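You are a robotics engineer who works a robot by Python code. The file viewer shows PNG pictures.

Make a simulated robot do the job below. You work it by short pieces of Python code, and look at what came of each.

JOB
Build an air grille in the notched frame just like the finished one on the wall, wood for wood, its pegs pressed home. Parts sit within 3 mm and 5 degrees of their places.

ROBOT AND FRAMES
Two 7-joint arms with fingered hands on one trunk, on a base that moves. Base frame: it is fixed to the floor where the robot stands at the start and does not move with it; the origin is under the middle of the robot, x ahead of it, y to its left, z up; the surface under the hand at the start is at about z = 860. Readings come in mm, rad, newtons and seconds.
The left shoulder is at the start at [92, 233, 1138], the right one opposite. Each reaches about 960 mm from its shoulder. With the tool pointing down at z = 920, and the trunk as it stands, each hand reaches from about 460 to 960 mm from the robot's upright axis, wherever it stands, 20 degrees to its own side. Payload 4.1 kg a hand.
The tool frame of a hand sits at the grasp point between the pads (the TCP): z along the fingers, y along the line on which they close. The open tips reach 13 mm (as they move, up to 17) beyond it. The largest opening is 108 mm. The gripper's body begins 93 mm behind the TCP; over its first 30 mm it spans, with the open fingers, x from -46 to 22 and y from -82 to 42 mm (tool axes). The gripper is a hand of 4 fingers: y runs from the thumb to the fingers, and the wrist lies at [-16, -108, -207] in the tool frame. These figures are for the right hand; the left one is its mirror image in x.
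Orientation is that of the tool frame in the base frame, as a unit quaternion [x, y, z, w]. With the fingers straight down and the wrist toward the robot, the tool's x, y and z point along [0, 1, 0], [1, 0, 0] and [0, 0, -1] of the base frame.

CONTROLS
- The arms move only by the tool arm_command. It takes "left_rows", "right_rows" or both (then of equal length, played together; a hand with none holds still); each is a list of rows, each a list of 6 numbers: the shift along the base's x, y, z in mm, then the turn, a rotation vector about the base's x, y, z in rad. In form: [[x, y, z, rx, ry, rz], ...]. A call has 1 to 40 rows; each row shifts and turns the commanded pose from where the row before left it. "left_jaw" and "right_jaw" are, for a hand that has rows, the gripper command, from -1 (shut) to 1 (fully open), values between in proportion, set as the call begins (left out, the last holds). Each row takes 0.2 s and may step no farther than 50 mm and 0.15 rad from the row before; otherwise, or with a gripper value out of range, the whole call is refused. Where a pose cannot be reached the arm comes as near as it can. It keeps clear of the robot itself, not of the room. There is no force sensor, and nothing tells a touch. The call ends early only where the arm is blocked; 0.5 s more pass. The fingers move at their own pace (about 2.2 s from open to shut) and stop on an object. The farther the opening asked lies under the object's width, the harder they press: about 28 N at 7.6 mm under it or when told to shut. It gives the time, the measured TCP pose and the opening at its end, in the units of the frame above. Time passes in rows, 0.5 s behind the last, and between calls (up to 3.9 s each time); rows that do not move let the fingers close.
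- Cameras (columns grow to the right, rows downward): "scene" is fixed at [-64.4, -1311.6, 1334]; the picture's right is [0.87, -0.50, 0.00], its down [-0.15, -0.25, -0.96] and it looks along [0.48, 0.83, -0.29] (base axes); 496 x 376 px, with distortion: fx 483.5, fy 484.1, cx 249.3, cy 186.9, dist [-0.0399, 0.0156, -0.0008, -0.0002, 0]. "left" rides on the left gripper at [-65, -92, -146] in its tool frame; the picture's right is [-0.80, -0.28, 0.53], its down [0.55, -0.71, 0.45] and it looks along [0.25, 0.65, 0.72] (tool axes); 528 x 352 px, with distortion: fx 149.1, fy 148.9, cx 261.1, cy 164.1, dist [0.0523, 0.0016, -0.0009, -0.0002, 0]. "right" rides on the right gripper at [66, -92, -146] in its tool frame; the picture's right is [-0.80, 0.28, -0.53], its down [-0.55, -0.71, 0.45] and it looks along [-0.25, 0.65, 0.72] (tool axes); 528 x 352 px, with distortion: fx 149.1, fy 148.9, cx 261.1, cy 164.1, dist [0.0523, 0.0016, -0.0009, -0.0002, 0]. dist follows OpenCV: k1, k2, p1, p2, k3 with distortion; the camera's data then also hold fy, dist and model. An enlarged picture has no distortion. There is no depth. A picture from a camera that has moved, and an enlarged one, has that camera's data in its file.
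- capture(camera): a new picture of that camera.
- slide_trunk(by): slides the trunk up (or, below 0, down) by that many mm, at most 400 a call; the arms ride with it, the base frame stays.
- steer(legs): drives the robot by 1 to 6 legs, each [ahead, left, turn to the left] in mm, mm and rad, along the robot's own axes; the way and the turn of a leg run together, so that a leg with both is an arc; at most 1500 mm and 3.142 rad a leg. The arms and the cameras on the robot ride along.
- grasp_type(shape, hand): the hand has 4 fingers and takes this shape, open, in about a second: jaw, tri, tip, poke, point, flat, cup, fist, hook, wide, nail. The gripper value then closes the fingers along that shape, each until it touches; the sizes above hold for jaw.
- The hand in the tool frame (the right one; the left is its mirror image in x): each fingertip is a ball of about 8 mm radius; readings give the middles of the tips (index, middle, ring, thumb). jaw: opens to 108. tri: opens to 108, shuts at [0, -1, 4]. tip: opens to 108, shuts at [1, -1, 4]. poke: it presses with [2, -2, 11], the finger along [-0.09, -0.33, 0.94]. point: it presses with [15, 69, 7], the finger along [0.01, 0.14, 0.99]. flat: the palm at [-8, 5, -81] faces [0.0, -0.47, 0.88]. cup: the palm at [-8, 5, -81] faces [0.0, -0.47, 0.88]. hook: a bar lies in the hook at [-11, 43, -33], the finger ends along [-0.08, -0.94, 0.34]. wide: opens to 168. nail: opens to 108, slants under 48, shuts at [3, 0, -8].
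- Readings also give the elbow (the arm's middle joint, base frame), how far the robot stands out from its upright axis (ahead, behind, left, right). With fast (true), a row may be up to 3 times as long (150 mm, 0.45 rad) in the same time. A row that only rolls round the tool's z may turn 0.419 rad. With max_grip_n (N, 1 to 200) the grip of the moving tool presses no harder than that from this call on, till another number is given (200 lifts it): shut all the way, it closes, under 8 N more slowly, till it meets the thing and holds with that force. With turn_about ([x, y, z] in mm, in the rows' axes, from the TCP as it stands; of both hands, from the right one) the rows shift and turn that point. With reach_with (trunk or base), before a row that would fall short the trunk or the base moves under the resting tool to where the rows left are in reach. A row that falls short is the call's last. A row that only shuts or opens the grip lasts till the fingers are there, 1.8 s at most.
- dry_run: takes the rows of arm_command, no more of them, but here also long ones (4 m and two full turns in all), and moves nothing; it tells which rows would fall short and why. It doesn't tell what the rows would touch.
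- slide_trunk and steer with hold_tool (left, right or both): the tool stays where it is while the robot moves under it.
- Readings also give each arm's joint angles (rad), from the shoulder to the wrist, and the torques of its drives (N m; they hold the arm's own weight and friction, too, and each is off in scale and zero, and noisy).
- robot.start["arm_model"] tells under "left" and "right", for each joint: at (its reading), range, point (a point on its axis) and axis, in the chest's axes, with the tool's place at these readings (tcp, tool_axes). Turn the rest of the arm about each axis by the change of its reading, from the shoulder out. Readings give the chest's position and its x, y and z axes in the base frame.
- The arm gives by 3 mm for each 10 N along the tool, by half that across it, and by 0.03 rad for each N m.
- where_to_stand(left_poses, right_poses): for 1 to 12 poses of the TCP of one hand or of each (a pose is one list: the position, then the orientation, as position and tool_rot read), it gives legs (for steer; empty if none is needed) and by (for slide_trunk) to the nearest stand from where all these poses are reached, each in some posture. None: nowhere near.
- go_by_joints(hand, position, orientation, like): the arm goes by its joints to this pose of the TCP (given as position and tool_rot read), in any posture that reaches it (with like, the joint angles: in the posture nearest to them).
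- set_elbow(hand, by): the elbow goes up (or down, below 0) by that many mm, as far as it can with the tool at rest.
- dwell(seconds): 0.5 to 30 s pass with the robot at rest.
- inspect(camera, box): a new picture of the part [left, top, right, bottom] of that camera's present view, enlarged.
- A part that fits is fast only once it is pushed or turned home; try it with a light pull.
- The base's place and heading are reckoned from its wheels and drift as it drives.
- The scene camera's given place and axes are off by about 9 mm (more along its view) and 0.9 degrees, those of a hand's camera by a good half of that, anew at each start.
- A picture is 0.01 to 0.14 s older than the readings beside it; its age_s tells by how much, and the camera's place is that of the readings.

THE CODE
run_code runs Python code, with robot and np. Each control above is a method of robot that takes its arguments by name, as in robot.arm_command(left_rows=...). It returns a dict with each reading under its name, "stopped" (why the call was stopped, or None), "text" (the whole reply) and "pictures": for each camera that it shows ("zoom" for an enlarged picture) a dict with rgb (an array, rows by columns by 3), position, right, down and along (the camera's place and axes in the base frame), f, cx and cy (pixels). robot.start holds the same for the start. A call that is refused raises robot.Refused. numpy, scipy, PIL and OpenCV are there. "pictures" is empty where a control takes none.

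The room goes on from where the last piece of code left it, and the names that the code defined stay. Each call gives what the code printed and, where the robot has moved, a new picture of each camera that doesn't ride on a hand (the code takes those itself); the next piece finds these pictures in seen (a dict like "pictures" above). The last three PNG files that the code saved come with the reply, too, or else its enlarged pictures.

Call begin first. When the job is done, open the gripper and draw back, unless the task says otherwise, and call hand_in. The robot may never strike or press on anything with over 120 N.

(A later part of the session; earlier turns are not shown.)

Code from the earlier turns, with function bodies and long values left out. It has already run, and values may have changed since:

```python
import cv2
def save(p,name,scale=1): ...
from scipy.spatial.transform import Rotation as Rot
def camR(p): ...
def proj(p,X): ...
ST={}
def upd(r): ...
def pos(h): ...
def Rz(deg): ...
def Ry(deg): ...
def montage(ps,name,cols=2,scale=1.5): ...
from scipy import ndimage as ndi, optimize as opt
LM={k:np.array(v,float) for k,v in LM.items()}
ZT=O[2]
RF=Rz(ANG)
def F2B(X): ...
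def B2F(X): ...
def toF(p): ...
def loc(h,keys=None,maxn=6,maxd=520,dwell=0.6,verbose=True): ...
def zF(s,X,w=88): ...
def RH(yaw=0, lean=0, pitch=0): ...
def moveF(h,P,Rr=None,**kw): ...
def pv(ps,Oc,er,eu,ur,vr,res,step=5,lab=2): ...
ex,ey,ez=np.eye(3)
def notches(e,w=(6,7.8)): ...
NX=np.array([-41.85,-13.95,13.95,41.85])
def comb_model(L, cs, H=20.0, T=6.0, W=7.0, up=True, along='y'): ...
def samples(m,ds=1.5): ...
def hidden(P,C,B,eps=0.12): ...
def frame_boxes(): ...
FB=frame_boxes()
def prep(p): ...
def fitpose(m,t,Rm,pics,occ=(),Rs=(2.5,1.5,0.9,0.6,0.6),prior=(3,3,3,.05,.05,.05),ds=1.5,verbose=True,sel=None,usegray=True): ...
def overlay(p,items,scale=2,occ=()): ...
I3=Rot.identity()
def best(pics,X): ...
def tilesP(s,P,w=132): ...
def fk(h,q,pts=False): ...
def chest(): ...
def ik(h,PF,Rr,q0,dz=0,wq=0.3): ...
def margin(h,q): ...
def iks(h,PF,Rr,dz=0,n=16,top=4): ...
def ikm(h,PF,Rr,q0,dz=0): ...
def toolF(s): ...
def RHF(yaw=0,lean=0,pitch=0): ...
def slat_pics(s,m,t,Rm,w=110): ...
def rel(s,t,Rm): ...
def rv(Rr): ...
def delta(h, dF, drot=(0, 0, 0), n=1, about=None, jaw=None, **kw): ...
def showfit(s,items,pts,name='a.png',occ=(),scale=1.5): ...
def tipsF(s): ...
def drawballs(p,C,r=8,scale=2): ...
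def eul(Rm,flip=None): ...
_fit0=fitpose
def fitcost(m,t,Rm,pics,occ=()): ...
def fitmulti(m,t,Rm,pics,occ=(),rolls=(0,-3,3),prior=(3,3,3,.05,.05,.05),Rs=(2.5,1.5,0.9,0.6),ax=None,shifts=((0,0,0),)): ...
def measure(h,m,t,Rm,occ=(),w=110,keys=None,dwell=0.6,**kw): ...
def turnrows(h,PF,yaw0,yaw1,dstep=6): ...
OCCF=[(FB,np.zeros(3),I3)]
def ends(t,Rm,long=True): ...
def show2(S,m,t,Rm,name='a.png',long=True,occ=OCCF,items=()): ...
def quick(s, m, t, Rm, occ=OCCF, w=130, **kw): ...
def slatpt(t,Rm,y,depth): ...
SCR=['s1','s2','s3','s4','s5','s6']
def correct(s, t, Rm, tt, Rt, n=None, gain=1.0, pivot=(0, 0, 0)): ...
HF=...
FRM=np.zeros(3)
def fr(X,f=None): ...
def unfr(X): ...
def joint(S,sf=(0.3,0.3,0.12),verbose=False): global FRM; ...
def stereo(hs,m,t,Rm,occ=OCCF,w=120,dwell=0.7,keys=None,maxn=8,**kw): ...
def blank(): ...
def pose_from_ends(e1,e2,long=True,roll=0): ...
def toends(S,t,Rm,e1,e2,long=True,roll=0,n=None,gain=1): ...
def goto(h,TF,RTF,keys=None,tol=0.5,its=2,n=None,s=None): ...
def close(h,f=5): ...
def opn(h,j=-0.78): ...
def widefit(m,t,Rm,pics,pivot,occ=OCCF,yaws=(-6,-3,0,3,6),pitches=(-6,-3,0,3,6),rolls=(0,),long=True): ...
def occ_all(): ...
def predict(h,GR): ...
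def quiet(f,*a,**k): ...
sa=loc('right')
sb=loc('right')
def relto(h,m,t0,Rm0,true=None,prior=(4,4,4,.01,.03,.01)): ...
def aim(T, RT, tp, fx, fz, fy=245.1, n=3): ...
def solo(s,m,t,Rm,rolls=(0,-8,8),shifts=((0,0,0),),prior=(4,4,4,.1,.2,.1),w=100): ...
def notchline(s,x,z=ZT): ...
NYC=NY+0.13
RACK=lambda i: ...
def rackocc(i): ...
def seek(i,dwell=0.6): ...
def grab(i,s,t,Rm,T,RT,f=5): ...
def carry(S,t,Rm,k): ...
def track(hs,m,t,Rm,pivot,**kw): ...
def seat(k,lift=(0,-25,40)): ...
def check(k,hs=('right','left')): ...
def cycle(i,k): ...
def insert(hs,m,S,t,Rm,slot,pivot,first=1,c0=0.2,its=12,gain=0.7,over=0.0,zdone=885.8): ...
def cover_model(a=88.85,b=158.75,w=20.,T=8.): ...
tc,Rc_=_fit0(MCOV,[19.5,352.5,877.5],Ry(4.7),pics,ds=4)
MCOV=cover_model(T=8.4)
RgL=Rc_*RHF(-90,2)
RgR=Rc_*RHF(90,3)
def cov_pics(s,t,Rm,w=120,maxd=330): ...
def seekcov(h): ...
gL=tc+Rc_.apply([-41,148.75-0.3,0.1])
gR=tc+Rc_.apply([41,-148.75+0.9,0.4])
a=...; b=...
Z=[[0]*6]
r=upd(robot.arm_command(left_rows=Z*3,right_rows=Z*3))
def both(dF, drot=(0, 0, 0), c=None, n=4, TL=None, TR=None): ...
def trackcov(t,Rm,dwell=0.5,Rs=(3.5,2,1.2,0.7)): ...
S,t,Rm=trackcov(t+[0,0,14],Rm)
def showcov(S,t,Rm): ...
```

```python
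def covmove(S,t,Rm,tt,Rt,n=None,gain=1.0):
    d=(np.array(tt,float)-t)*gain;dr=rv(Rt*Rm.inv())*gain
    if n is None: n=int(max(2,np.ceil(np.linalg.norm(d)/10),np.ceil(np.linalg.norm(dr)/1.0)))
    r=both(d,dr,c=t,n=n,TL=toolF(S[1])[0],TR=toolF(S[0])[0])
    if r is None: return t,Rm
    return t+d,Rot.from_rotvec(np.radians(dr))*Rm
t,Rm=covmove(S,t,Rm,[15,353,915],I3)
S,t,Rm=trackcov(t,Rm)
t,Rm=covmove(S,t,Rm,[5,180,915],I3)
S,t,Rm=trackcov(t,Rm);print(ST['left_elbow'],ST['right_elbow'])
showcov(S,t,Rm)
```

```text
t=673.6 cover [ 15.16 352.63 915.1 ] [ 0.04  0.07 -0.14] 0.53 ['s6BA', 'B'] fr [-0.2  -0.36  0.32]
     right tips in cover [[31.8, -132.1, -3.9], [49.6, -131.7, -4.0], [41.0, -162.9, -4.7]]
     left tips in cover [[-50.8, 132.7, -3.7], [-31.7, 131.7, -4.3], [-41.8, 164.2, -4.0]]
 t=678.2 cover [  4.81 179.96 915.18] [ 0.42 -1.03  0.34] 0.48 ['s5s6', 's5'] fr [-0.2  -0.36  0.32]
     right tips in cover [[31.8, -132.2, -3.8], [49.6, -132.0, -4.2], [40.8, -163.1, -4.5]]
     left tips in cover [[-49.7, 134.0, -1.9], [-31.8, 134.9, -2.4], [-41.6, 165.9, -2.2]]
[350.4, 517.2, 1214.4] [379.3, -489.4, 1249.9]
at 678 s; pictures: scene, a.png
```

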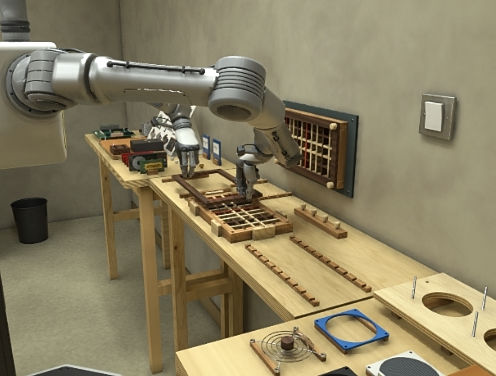

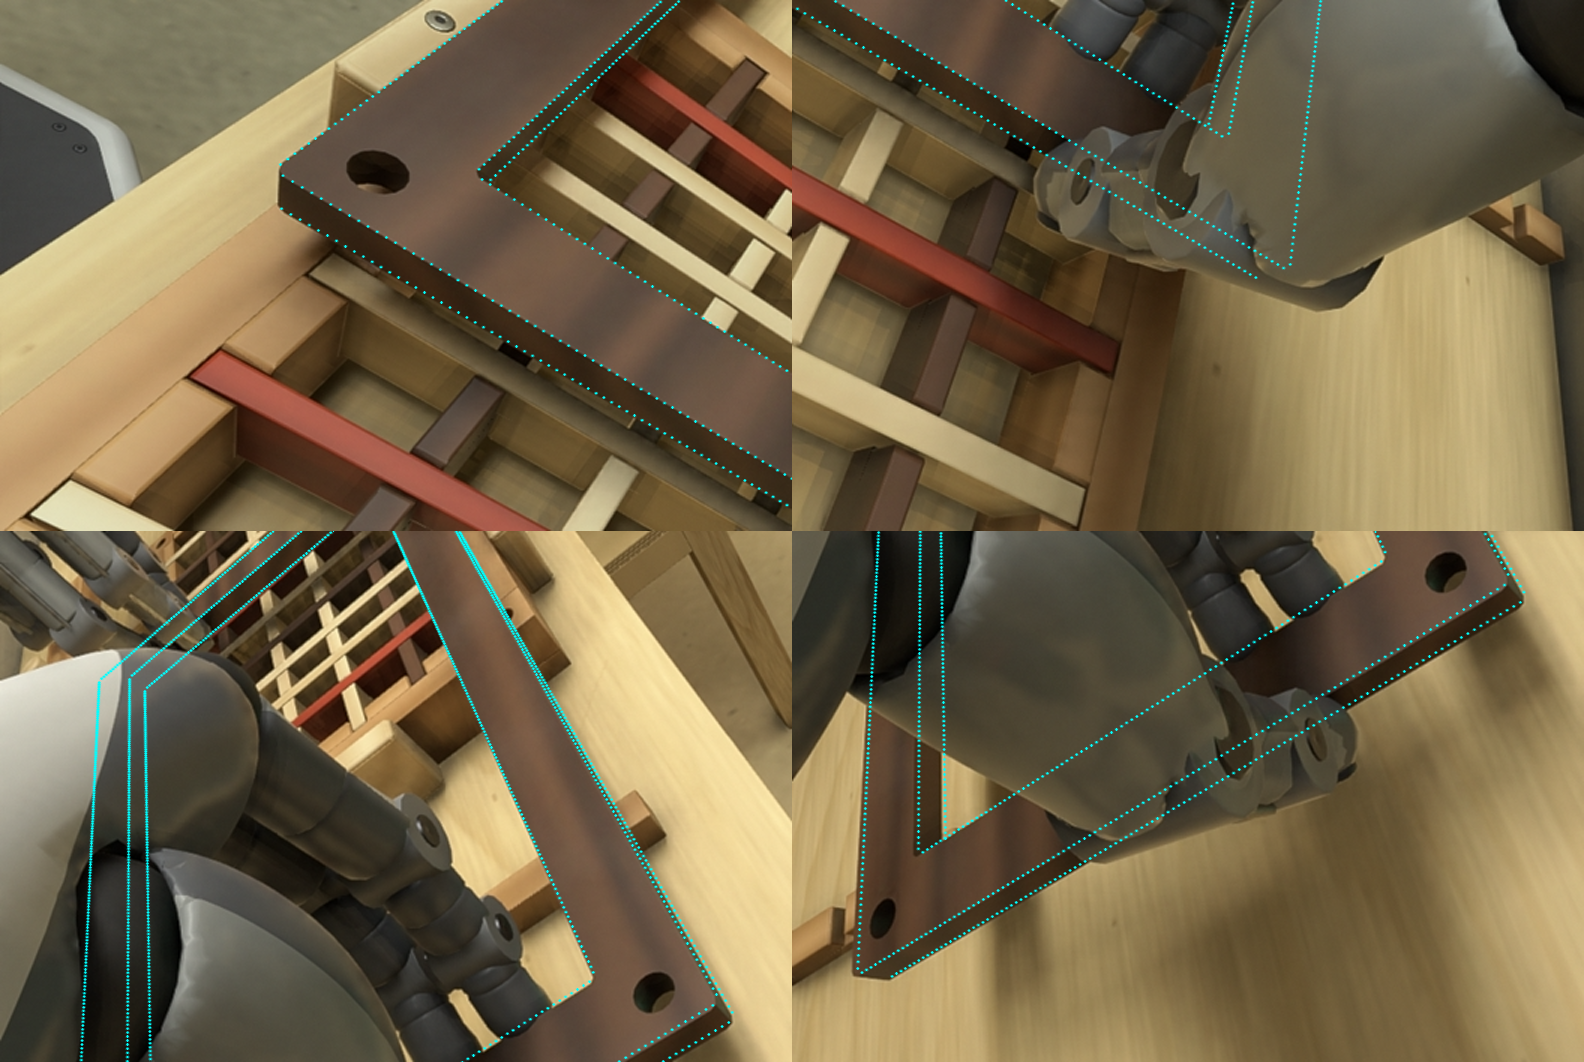

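```python
FRM=np.array([-0.11,-0.24,0.37]);OCCF[0]=(FB,np.array([FRM[0],FRM[1],0]),Rz(FRM[2]))
for k in HF: LM[k]=F2B(fr(HF[k]))
def trackcov(t,Rm,dwell=0.5,Rs=(3.5,2,1.2,0.7),tips=True):
    upd(robot.dwell(seconds=dwell));S=[loc(h,dwell=0,verbose=False,maxn=6,keys=SCR) for h in('right','left')]
    pics=cov_pics(S[0],t,Rm,130,330)+cov_pics(S[1],t,Rm,130,330)
    t,Rm=quiet(_fit0,MCOV,t,Rm,pics,Rs=Rs,prior=(4,4,4,.05,.05,.05),ds=3,occ=OCCF)
    print(f' t={ST["clock"]} cover',t,rv(Rm),round(fitcost(MCOV,t,Rm,pics,OCCF),2),[''.join(s['obs']) for s in S])
    if tips:
        for s in S: print('    ',s['h'],'tips in cover',Rm.inv().apply(tipsF(s)-t)[[0,1,3]].round(1).tolist())
    return S,t,Rm
t,Rm=covmove(S,t,Rm,[0,0,913],Rz(0.15)*Ry(-0.5))
S,t,Rm=trackcov(t,Rm)
t,Rm=covmove(S,t,Rm,[-0.05,-0.1,907],Rz(0.15))
S,t,Rm=trackcov(t,Rm)
showcov(S,t,Rm)
```

```text
t=683.2 cover [  0.82  -0.66 911.95] [-0.44  0.64  0.44] 0.51 ['s3', 's6s5s4']
     right tips in cover [[32.3, -131.4, -3.2], [50.2, -132.2, -4.9], [40.7, -163.1, -4.0]]
     left tips in cover [[-49.9, 133.2, -3.2], [-32.0, 133.0, -3.0], [-41.7, 165.1, -3.2]]
 t=685.4 cover [  0.28   2.04 907.42] [-0.13  0.05 -0.05] 0.5 ['s3', 's5s4']
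     right tips in cover [[32.4, -132.4, -2.2], [50.3, -133.1, -3.8], [41.0, -164.0, -2.9]]
     left tips in cover [[-49.9, 132.7, -4.0], [-32.0, 132.6, -3.8], [-42.0, 164.6, -3.9]]
at 685 s; pictures: scene, a.png
```

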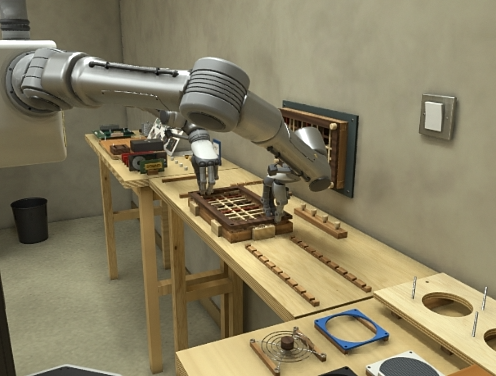

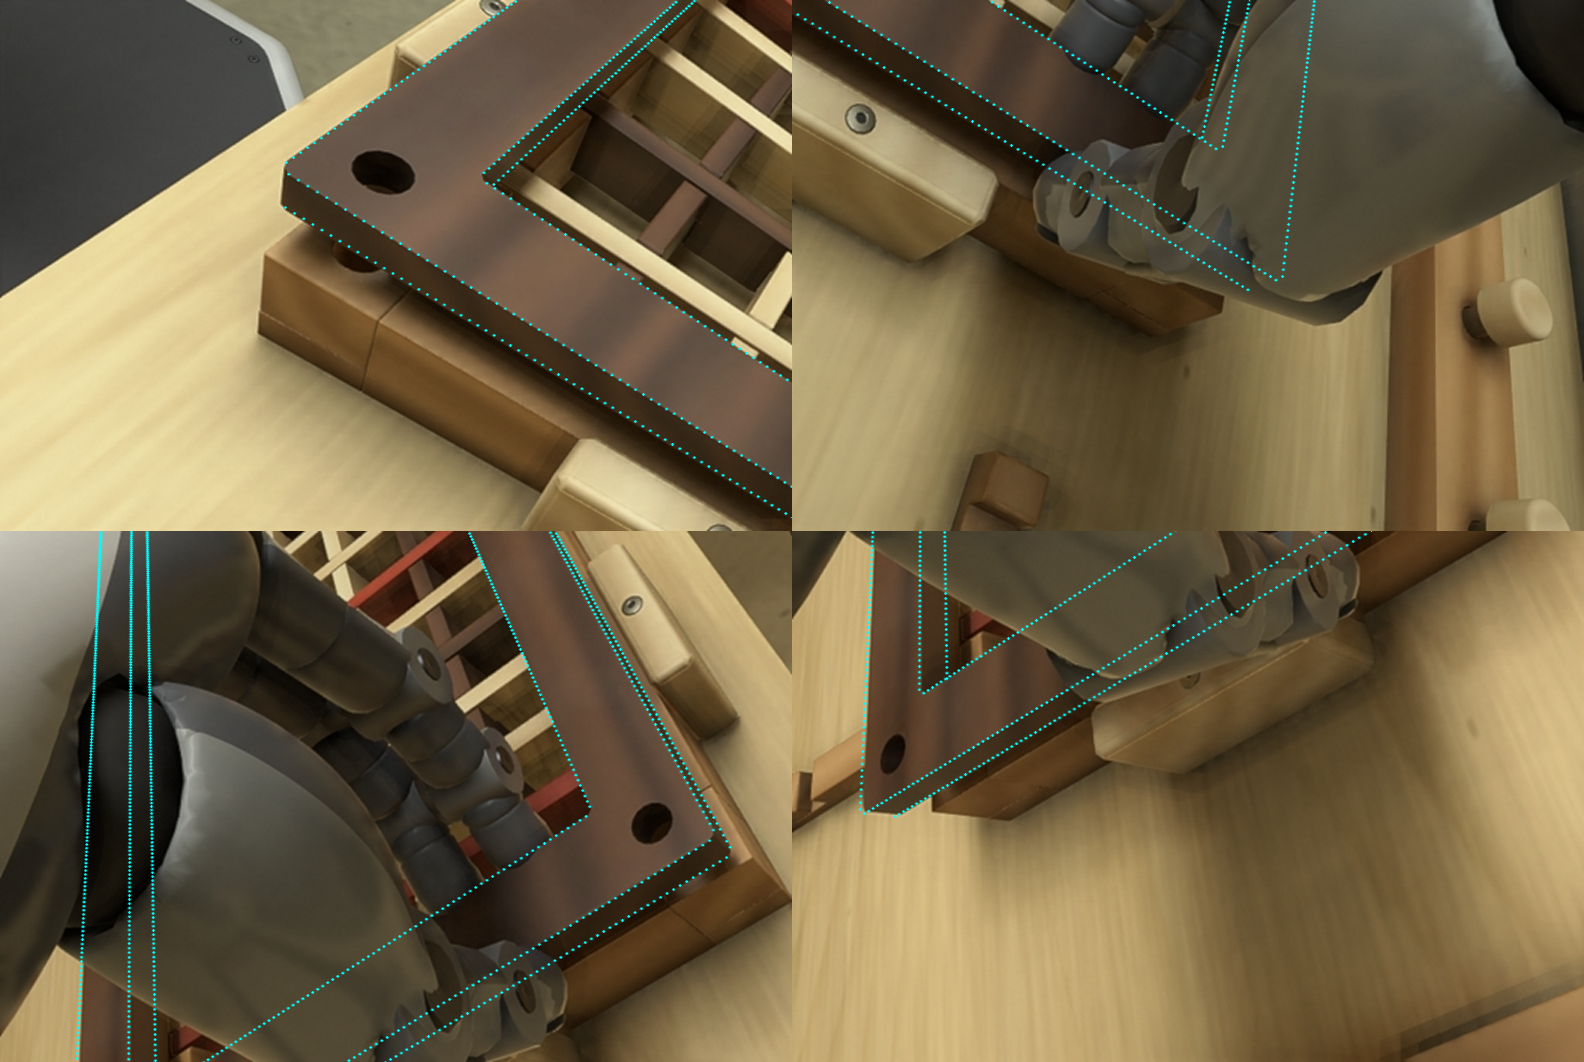

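```python
def lattice_model():
    E=[];a,b=88.85,158.75;c=[np.array(v,float) for v in((a,b),(a,-b),(-a,-b),(-a,b))]
    for i in range(4):
        E.append((np.r_[c[i],0],np.r_[c[(i+1)%4],0]));E.append((np.r_[c[i],0],np.r_[c[i],-26]))
    for y in NYC:
        for d in(-3,3): E.append((np.array([-68,y+d,0.]),np.array([68,y+d,0.])))
    ys=np.r_[-138,NYC,138]
    for x in NX:
        for y0,y1 in zip(ys[:-1],ys[1:]):
            for d in(-3,3): E.append((np.array([x+d,y0+4,0.]),np.array([x+d,y1-4,0.])))
    return dict(E=E,B=[(np.array([-a,-b,-26.]),np.array([a,b,0.]))])
MLAT=lattice_model()
BLK=[(np.array([min(sx*90,sx*101.2),min(sy*59.5,sy*110.3),862]),np.array([max(sx*90,sx*101.2),max(sy*59.5,sy*110.3),894.5])) for sx in(-1,1) for sy in(-1,1)]+[(np.array([-30.3,min(sy*159.9,sy*171),862]),np.array([30.3,max(sy*159.9,sy*171),894.5])) for sy in(-1,1)]
def refine_on_lattice(s,t,Rm):
    tk,Rk=np.array([FRM[0],FRM[1],ZT]),Rz(FRM[2]);occ=[(MCOV['B'],t,Rm),(BLK,np.zeros(3),I3)]
    a,b=quiet(_fit0,MLAT,tk,Rk,s['T'],occ=occ,Rs=(2,1.2,0.7,0.5),prior=(1,1,1,.001,.001,.001),ds=3)
    dR=Rk*b.inv();C=s['F']['position'];Cn=tk+dR.apply(C-a)
    s['d']=np.r_[s['d'][:3]+RF.apply(Cn-C),(RF*dR*RF.inv()*Rot.from_rotvec(s['d'][3:])).as_rotvec()]
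    for p in s['T']+[s['F']]:
        p['position']=Cn.copy();p['right'],p['down'],p['along']=(dR.as_matrix()@camR(p)).T
    return a-tk
def trackcov(t,Rm,dwell=0.5,Rs=(3,2,1.2,0.7),tips=True):
    upd(robot.dwell(seconds=dwell));S=[loc(h,dwell=0,verbose=False,maxn=6,keys=SCR) for h in('right','left')]
    pics=cov_pics(S[0],t,Rm,130,330)+cov_pics(S[1],t,Rm,130,330)
    offs=[refine_on_lattice(s,t,Rm) for s in S]
    t,Rm=quiet(_fit0,MCOV,t,Rm,pics,Rs=Rs,prior=(4,4,4,.05,.05,.05),ds=3,occ=OCCF+[(BLK,np.zeros(3),I3)])
    print(f' t={ST["clock"]} cover',t,rv(Rm),round(fitcost(MCOV,t,Rm,pics,OCCF),2),[''.join(s['obs']) for s in S],'cam corr',offs)
    if tips:
        for s in S: print('    ',s['h'],'tips in cover',Rm.inv().apply(tipsF(s)-t)[[0,1,3]].round(1).tolist())
    return S,t,Rm
S,t,Rm=trackcov(t,Rm)
for s in S: print(_fit0(MCOV,t,Rm,s['T'],Rs=(1.2,0.7),ds=3,occ=OCCF,verbose=False)[0])
t,Rm=covmove(S,t,Rm,[-0.05,-0.1,905],Rz(0.15),gain=0.8)
S,t,Rm=trackcov(t,Rm)
occ=[(MCOV['B'],t,Rm),(BLK,np.zeros(3),I3)]
montage([overlay(best(s['T'],np.array([-70,sg*130,895.])),[(MLAT,np.array([FRM[0],FRM[1],ZT]),Rz(FRM[2]))],1.5,occ) for s,sg in zip(S,(-1,1))],'a.png',2,1)
```

```text
t=685.9 cover [  0.6    1.81 906.83] [-0.27  0.04  0.  ] 0.51 ['s3', 's5s4'] cam corr [array([-0.18, -0.36,  0.94]), array([-0.09, -0.54, -0.16])]
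     right tips in cover [[32.3, -131.8, -2.9], [50.2, -132.5, -4.5], [40.8, -163.4, -3.7]]
     left tips in cover [[-50.1, 133.2, -2.9], [-32.2, 133.2, -2.7], [-42.2, 165.2, -2.8]]
[  0.63   1.8  906.82]
[  0.55   2.07 907.05]
 t=687.3 cover [ -0.1   -0.15 905.98] [ 0.21 -0.36 -0.01] 0.51 ['s3', 's5s4'] cam corr [array([-0.45, -0.17,  0.44]), array([-0.05, -0.88, -0.23])]
     right tips in cover [[31.5, -132.0, -4.2], [50.7, -132.2, -5.6], [40.5, -163.1, -5.6]]
     left tips in cover [[-50.0, 133.2, -2.8], [-32.1, 133.1, -2.7], [-42.1, 165.1, -3.0]]
at 687 s; pictures: scene, a.png
```

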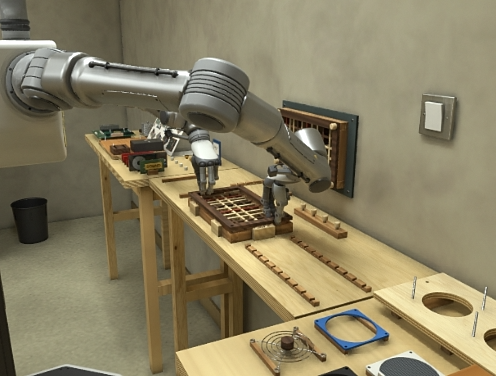

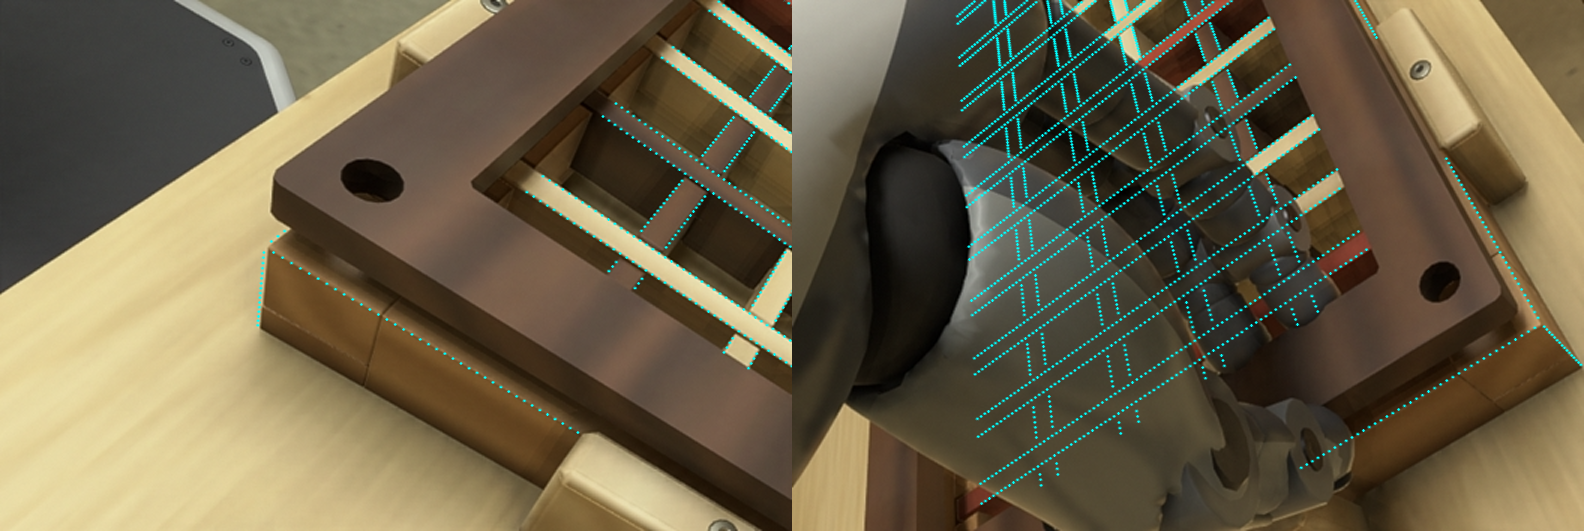

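```python
t,Rm=covmove(S,t,Rm,[-0.05,-0.15,903.5],Rz(0.15),n=3)
S,t,Rm=trackcov(t,Rm)
t,Rm=covmove(S,t,Rm,[-0.05,-0.15,899.8],Rz(0.2),n=4,gain=0.9)
S,t,Rm=trackcov(t,Rm)
print(Rm.apply([[88,158,-8.4],[88,-158,-8.4],[-88,158,-8.4],[-88,-158,-8.4]])+t)
showcov(S,t,Rm)
```

```text
t=688.9 cover [ -0.45   1.01 903.81] [-0.18  0.05  0.21] 0.49 ['s3', 's5s4'] cam corr [array([-0.02,  0.02,  0.18]), array([-0.02, -0.59,  0.  ])]
     right tips in cover [[31.6, -132.2, -3.5], [50.8, -132.4, -4.9], [40.5, -163.3, -5.2]]
     left tips in cover [[-50.2, 133.2, -2.6], [-32.3, 133.1, -2.5], [-41.6, 165.2, -3.2]]
 t=690.7 cover [ -0.02  -0.56 899.39] [ 0.09 -0.06  0.18] 0.5 ['s3s4s5', 's5s4'] cam corr [array([-0.24,  0.02,  0.08]), array([-0.1 , -0.34,  0.17])]
     right tips in cover [[31.5, -132.2, -3.5], [50.7, -132.4, -4.9], [40.4, -163.3, -5.1]]
     left tips in cover [[-50.2, 133.1, -3.0], [-32.3, 133.0, -3.0], [-41.6, 166.2, -2.6]]
[[  87.49  157.73  891.32]
 [  88.49 -158.27  890.84]
 [ -88.51  157.17  891.14]
 [ -87.51 -158.83  890.67]]
at 691 s; pictures: scene, a.png
```

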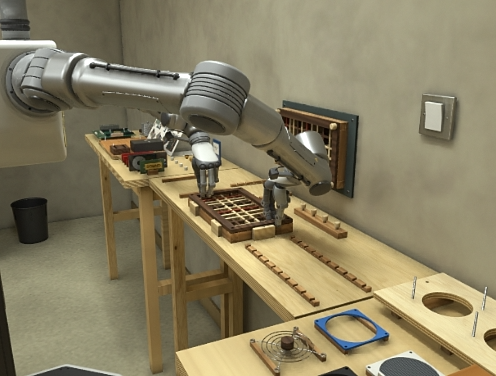

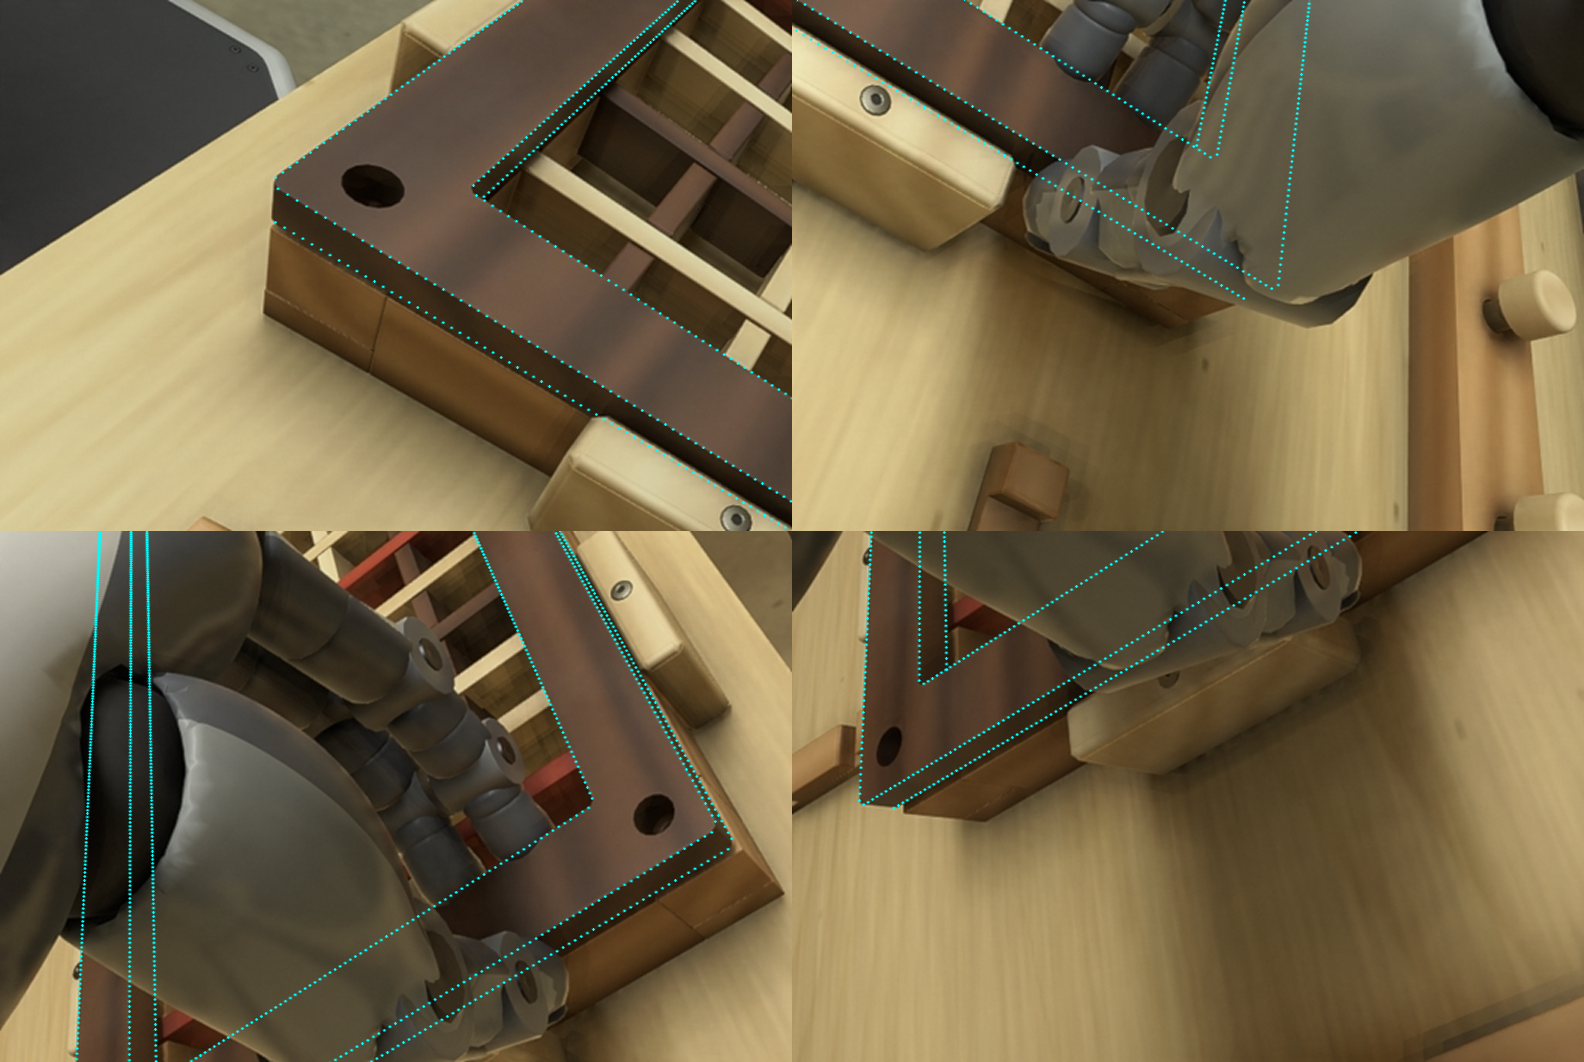

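```python
t,Rm=covmove(S,t,Rm,[-0.1,-0.3,897.6],Rz(0.33),n=3)
S,t,Rm=trackcov(t,Rm)
r=upd(robot.arm_command(left_rows=Z,right_rows=Z,left_jaw=-0.58,right_jaw=-0.58));r=upd(robot.arm_command(left_rows=Z*2,right_rows=Z*2))
print(r['left_fingertips'],r['right_fingertips'])
both([0,0,30],n=5)
S,t,Rm=trackcov(np.array([t[0],t[1],896.5]),Rm,tips=False)
moveF('left',[20,190,975],RH(-50));moveF('right',[20,-190,975],RH(50))
S,t,Rm=trackcov(t,Rm,tips=False)
ims=[]
for s,sg in zip(S,(-1,1)):
    for x in(-78.86,78.86):
        X=np.array([x,sg*148.73,896.4]);z=zF(s,X,60);ims.append(z['rgb'])
montage(ims,'a.png',2,1.3)
```

```text
t=692.3 cover [ -0.03  -0.51 898.1 ] [0.07 0.34 0.33] 0.49 ['s3s4s5', 's5s4'] cam corr [array([-0.24, -0.14,  0.29]), array([-0.04, -0.36,  0.17])]
     right tips in cover [[31.8, -132.2, -4.0], [50.3, -132.8, -4.7], [40.8, -162.9, -4.6]]
     left tips in cover [[-50.4, 133.2, -2.8], [-32.5, 133.1, -2.7], [-41.8, 166.2, -2.4]]
[[-10.0, 18.4, 4.3], [9.7, 19.2, 3.6], [27.4, -7.2, -59.8], [0.8, -19.9, 2.9]] [[9.7, 19.4, 3.7], [-9.2, 18.5, 4.0], [-27.2, -7.7, -61.5], [-0.9, -19.6, 3.8]]
 t=696.3 cover [  0.08  -0.34 896.95] [-0.02 -0.04  0.25] 0.48 ['s3s4s5', 's6s5s4'] cam corr [array([-0.32, -0.1 ,  0.21]), array([ 0.29, -1.7 , -1.  ])]
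left at [582.3   5.1 976.1] err [-3.96  1.    1.1 ] rot err deg [-0.47 -0.03  0.25] gap 22.1
right at [ 553.7 -371.2  974.6] err [-1.99  3.47 -0.4 ] rot err deg [0.04 0.11 0.05] gap 21.6
 t=700.0 cover [  0.11  -0.44 897.46] [0.13 0.24 0.25] 0.65 ['s3s4s2s5s1s6', 's6s5s1s4s2'] cam corr [array([-0.44, -0.37,  0.59]), array([-0.05, -0.3 ,  0.08])]
at 700 s; pictures: scene, a.png
```

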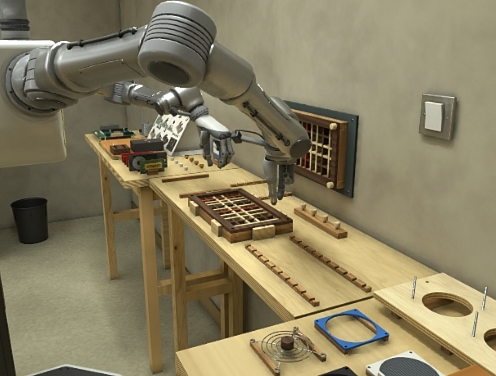

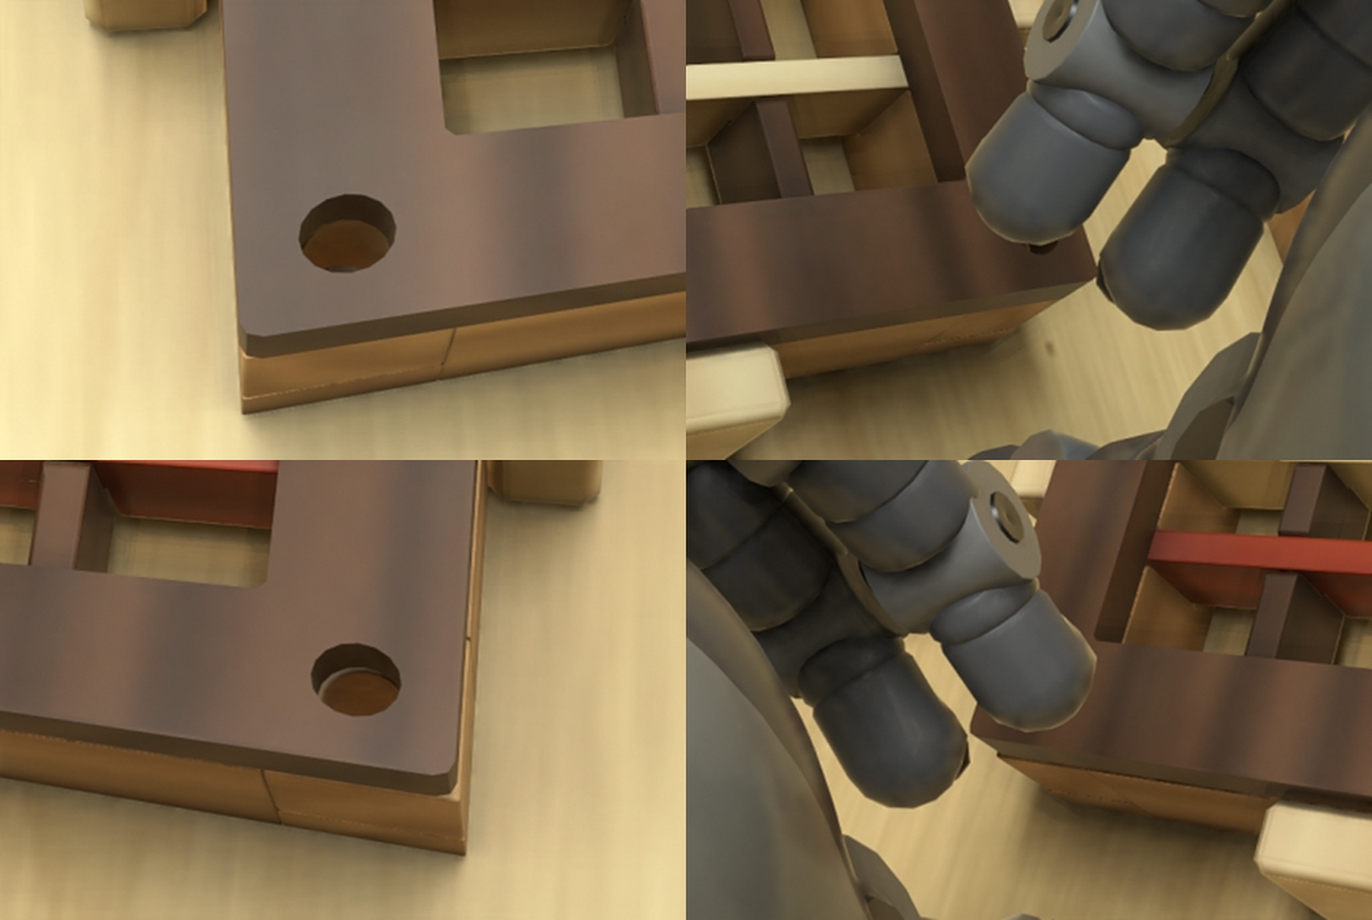

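```python
COV=(np.array([0.1,-0.4,897.0]),Rz(0.25))
moveF('left',[0,260,1010],RH(-40))
moveF('right',[110,-230,935],RH(40,25),step=25)
s=loc('right',keys=SCR);ims=[]
for y in(-60,-115,-170,-225):
    z=zF(s,[181.5,y,885],45);C=z['position'];d=np.array([181.5,y,0])-[C[0],C[1],0];d/=np.linalg.norm(d);er=np.cross(d,ez)
    ims.append(pv(z,[181.5,y,0],er,ez,(-20,20),(865,915),0.1,2,5))
z=zF(s,[207,-148.7,971],50);C=z['position'];print(C)
montage(ims,'a.png',4,1);save(z,'b.png',1.3)
```

```text
left at [ 572.6   74.6 1008.6] err [ 0.64 -0.88 -1.4 ] rot err deg [0.27 0.24 0.05] gap 22.1
right at [ 640.3 -422.9  935.4] err [-1.88 -1.12  0.4 ] rot err deg [-0.31  0.23 -0.12] gap 21.6
loc right ['s3', 's2', 's1'] d [ 2.38 -0.42  0.74] [0.05 0.01 0.14] res px [0.04 0.12 0.09]
[ -41.89 -273.26 1024.89]
at 703 s; pictures: scene, a.png, b.png
```

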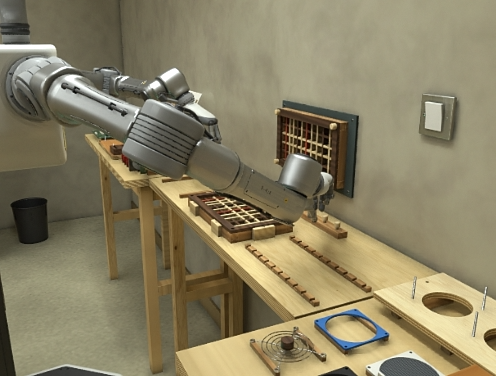

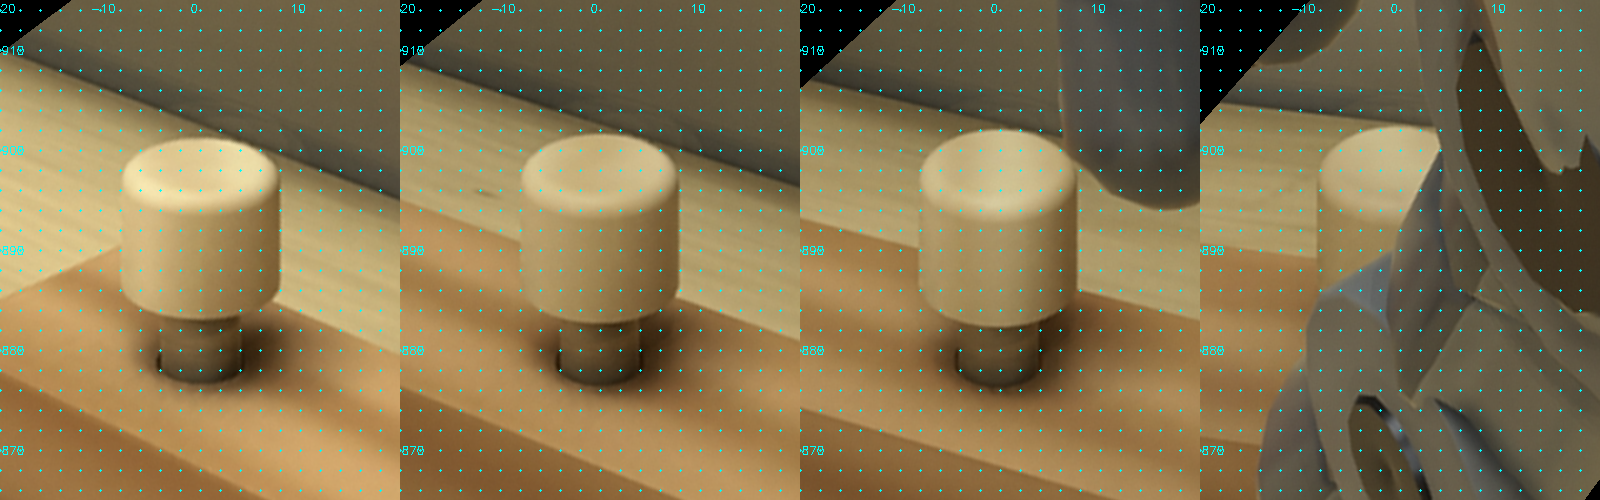

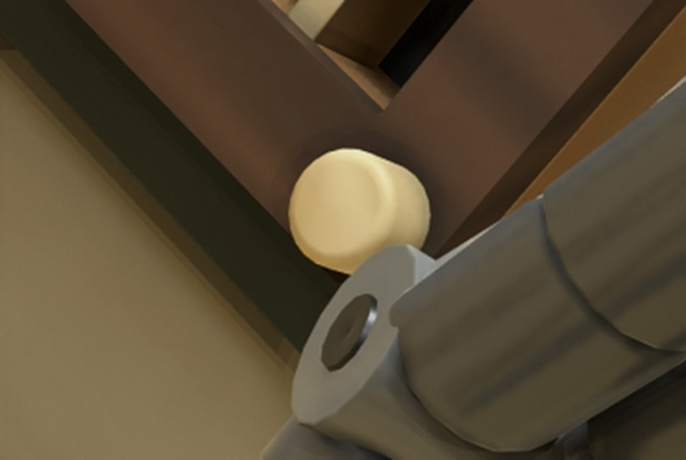

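```python
PEG=dict(rh=8.0,hh=12.0,rs=4.0,L=24.0,ch=1.0)
def peg_samples(t,Rm,C,zmin=None):
    g=PEG;c=Rm.inv().apply(C-t);dxy=np.hypot(c[0],c[1]);az=np.arctan2(c[1],c[0]);el=np.arctan2(c[2],dxy);P=[];D=[]
    def pt(r,a,z): return [r*np.cos(a),r*np.sin(a),z]
    for r,z0,z1 in((g['rh'],1.0,g['hh']-2),(g['rs'],-g['L']+g['ch']+0.5,-(6.93*np.tan(el)+0.8))):
        da=np.arccos(r/dxy)
        for sg in(-1,1):
            for z in np.arange(z0,z1,0.7): P.append(pt(r,az+sg*da,z));D.append([0,0,1])
    for a in np.radians(np.arange(-70,71,6)):
        tn=[-np.sin(az+a),np.cos(az+a),0]
        P.append(pt(g['rh']-0.3,az+a,0.3));D.append(tn)
        P.append(pt(g['rh']-2+2*np.sin(el),az+np.pi+a,g['hh']-2+2*np.cos(el)));D.append(tn)
    for a in np.radians(np.arange(-60,61,10)):
        P.append(pt(g['rs'],az+a,-g['L']+g['ch']) if el>np.radians(45) else pt(g['rs']-g['ch'],az+a,-g['L']));D.append([-np.sin(az+a),np.cos(az+a),0])
    P,D=np.array(P,float),np.array(D,float)
    if zmin is not None:
        k=(Rm.apply(P)+t)[:,2]>zmin;P,D=P[k],D[k]
    return P,D
def edgeobs(p,W,WD,Rmm):
    prep(p);h,w=p['rgb'].shape[:2];uv=proj(p,W);tg=proj(p,W+WD*0.5)-uv;ln=np.linalg.norm(tg,axis=1);sc=p['f']/((W-p['position'])@p['along'])
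    i=np.where((uv[:,0]>10)&(uv[:,0]<w-10)&(uv[:,1]>10)&(uv[:,1]<h-10)&(ln>1e-3))[0]
    if len(i)==0: return None
    tg=tg[i]/ln[i,None];n=np.stack([-tg[:,1],tg[:,0]],1);u=uv[i];s_=sc[i];g=p['gray'][u[:,1].astype(int),u[:,0].astype(int)]
    ss=np.linspace(-1,1,41);rng=np.maximum(Rmm*s_,2.0)
    pts=u[:,None,None,:]+(ss[None,:]*rng[:,None])[:,:,None,None]*n[:,None,None,:]+np.array([-1.5,0,1.5])[None,None,:,None]*tg[:,None,None,:]
    def samp(off):
        q=pts+off*n[:,None,None,:]
        return np.stack([ndi.map_coordinates(p['lg'][...,c],[q[...,1],q[...,0]],order=1,mode='nearest').mean(2) for c in range(3)],-1)
    G=np.linalg.norm(samp(0.8)-samp(-0.8),axis=-1);pk=(G[:,1:-1]>=G[:,:-2])&(G[:,1:-1]>=G[:,2:])
    Sx=np.where(pk,np.sqrt(G[:,1:-1])*np.exp(-ss[1:-1]**2*0.8),0);j=Sx.argmax(1)+1;ar=np.arange(len(i));gm=G[ar,j];good=(Sx.max(1)>0)&(gm>0.04)&~g
    e=u+(ss[j]*rng)[:,None]*n
    return i[good],e[good],n[good],s_[good],np.minimum(gm[good]/0.15,1),np.sqrt(G[~g,20])
def fitpeg(t,Rm,pics,zmin=None,Rs=(2.5,1.5,0.9,0.6,0.5),prior=(3,3,3,.1,.1,.001),balls=()):
    t=np.array(t,float);t0=t.copy();R0_=Rm
    for Rmm in Rs:
        obs=[];scs=[]
        for p in pics:
            P,D=peg_samples(t,Rm,p['position'],zmin);W=Rm.apply(P)+t;k=np.ones(len(P),bool)
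            for c,r in balls:
                d=p['position']-W;d/=np.linalg.norm(d,axis=1,keepdims=True);s_=np.maximum(((c-W)*d).sum(1),0)
                k&=np.linalg.norm(W+d*s_[:,None]-c,axis=1)>r
            P,D,W=P[k],D[k],W[k]
            o=edgeobs(p,W,Rm.apply(D),Rmm) if len(P) else None
            if o is not None: obs.append((p,P[o[0]])+o[1:5]);scs.append(o[5])
        def res(x):
            Rn=Rot.from_rotvec(x[3:])*Rm;tn=t+x[:3]
            out=[((proj(p,Rn.apply(P)+tn)-e)*n).sum(1)/s_*w/(Rmm/4) for p,P,e,n,s_,w in obs if len(P)]
            return np.concatenate(out+[np.r_[tn-t0,(Rn*R0_.inv()).as_rotvec()]/np.array(prior)])
        x=opt.least_squares(res,np.zeros(6),loss='cauchy',x_scale=[1,1,1,.03,.03,.03]).x
        Rm=Rot.from_rotvec(x[3:])*Rm;t=t+x[:3]
    return t,Rm,[round(float(s.mean()),2) if len(s) else 0 for s in scs],[len(o[1]) for o in obs]
def pegover(p,t,Rm,scale=2,zmin=None,crop=None,extra=()):
    im=cv2.resize(p['rgb'],None,fx=scale,fy=scale,interpolation=cv2.INTER_CUBIC);P,D=peg_samples(t,Rm,p['position'],zmin)
    for col,W in(((0,255,255),Rm.apply(P)+t),)+tuple(((255,0,255),np.array(e,float)) for e in extra):
        for u,v in (proj(p,W)+.5)*scale-.5:
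            if np.isfinite(u): cv2.circle(im,(int(u*8),int(v*8)),7,col,-1,cv2.LINE_AA,3)
    if crop:
        u,v=(proj(p,t+Rm.apply([0,0,-6]))*scale).astype(int);u=int(np.clip(u,crop//2,im.shape[1]-crop//2));v=int(np.clip(v,crop//2,im.shape[0]-crop//2));im=im[v-crop//2:v+crop//2,u-crop//2:u+crop//2]
    return im
PEGS=[]
for k,y in enumerate((-60,-115,-170)):
    pics=[s['T'][k]]+[q for q in(best(sa['T'],np.array([181.5,y,890.])),best(sb['T'],np.array([181.5,y,890.])))][:2 if k<2 else 1]
    a,b,sc,nn=fitpeg([181.5,y,886.5],I3,pics,zmin=880,prior=(2,2,2,.005,.005,.001));print(a,rv(b),sc,nn);PEGS.append(a)
PEGS.append(2*PEGS[2]-PEGS[1])
RP=Ry(-22)*RHF(90)
moveF('right',[90,-230,960],RF*RP,step=25)
r=upd(robot.set_elbow(hand='right',by=100));print(r['right_elbow'],r['right_joint angles'])
upd(robot.grasp_type(shape='tip',hand='right'));opn('right',-0.58)
moveF('right',[172,-225,925],RF*RP,step=20);print(ST['right_elbow'],ST['right_joint angles'])
s=loc('right',keys=SCR);z=zF(s,PEGS[3],60);a,b,sc,nn=fitpeg(PEGS[3],I3,[z],zmin=880,prior=(2,2,.3,.002,.002,.001));print(a,sc,nn,toolF(s)[0],tipsF(s)[[0,3]])
montage([pegover(z,a,b,1.5,880),cv2.resize(s['raw']['rgb'],None,fx=1.5,fy=1.5)],'a.png',2,1)
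```

```text
[181.57 -59.89 886.56] [ 1.18 -2.22  0.  ] [0.52, 0.56, 0.49] [75, 73, 69]
[ 181.63 -114.71  886.56] [ 1.59 -3.03  0.  ] [0.51, 0.56, 0.42] [74, 59, 69]
[ 181.26 -169.85  886.93] [ 0.25 -2.83  0.  ] [0.54, 0.49] [74, 72]
right at [ 623.1 -420.9  962.1] err [ 0.85 -0.73  2.1 ] rot err deg [0.16 0.07 0.21] gap 21.6
[267.3, -560.0, 1348.2] [1.593, 1.449, -2.311, 1.585, 0.035, 0.592, 0.684]
  opened 23.1 [[0.2, 19.6, 3.9], [-8.3, -4.6, -50.3], [-26.6, -7.6, -60.2], [-1.8, -20.2, 2.8]]
right at [ 706.4 -423.1  923.3] err [ 2.02 -1.31 -1.7 ] rot err deg [-0.23 -0.03 -0.22] gap 23.1
[336.1, -530.8, 1293.3] [1.396, 1.227, -2.135, 1.22, 0.054, 0.707, 0.723]
loc right ['s3', 's2', 's1'] d [ 2.44  0.88 -0.07] [ 0.   -0.15 -0.04] res px [0.05 0.13 0.06]
[ 180.18 -225.86  888.38] [0.57] [75] [ 175.36 -222.97  924.12] [[ 176.72 -203.39  920.33]
 [ 178.01 -243.19  922.31]]
at 713 s; pictures: scene, a.png
```

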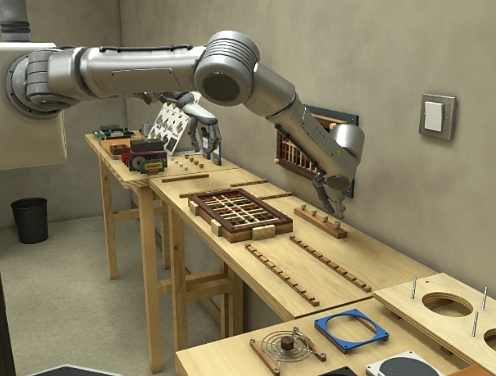

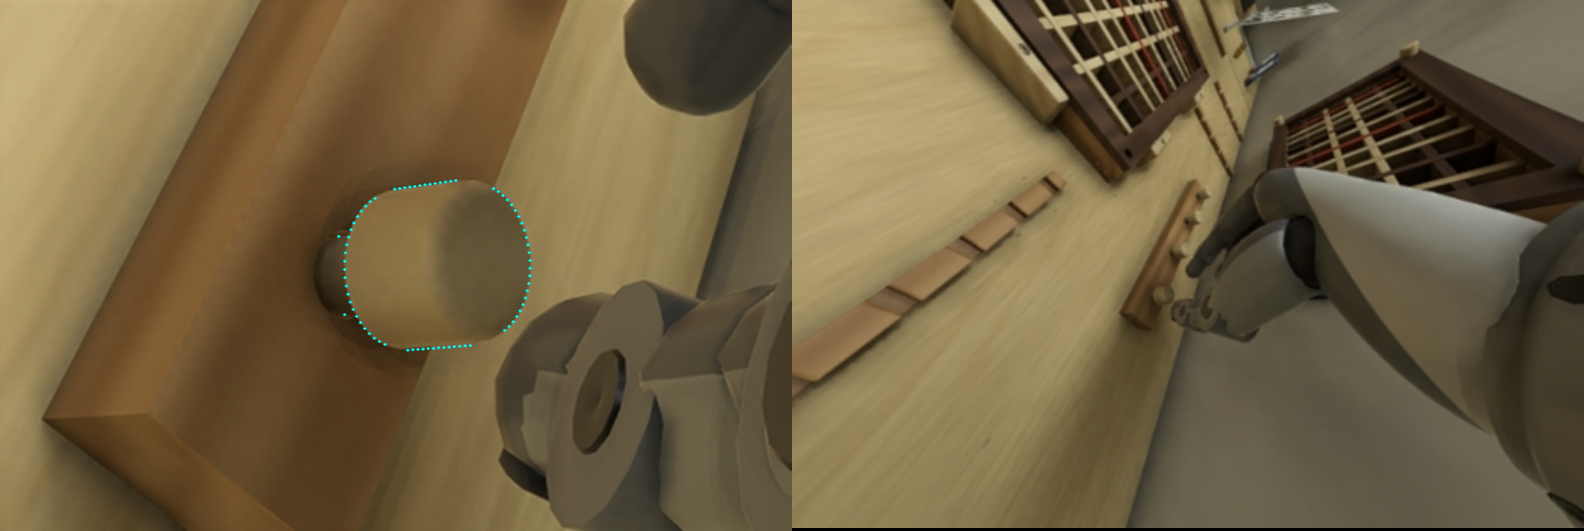

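```python
import inspect as _i
print(PEG, PEGS)
print(pos('right'), B2F(pos('right')))
print(ST.keys())
print(SCR)
blank()
```

```text
{'rh': 8.0, 'hh': 12.0, 'rs': 4.0, 'L': 24.0, 'ch': 1.0} [array([181.57, -59.89, 886.56]), array([ 181.63, -114.71,  886.56]), array([ 181.26, -169.85,  886.93]), array([ 180.89, -224.98,  887.29])]
[ 706.4 -423.   923.7] [ 174.11 -226.05  923.7 ]
dict_keys(['stopped', 'clock', 'left_position', 'left_tool_rot', 'left_finger_gap', 'left_shape', 'left_fingertips', 'left_joint angles', 'left_joint torques', 'left_elbow', 'right_position', 'right_tool_rot', 'right_finger_gap', 'right_shape', 'right_fingertips', 'right_joint angles', 'right_joint torques', 'right_elbow', 'trunk travel left (down, up)', 'robot x, y, heading', 'stands out', 'chest position', 'chest axes', 'arm_model', "left joints allow a turn about the tool's z of", "right joints allow a turn about the tool's z of"])
['s1', 's2', 's3', 's4', 's5', 's6']
at 713 s; pictures: a.png
```

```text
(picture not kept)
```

```python
blank()
```

```text
at 713 s; pictures: a.png
```

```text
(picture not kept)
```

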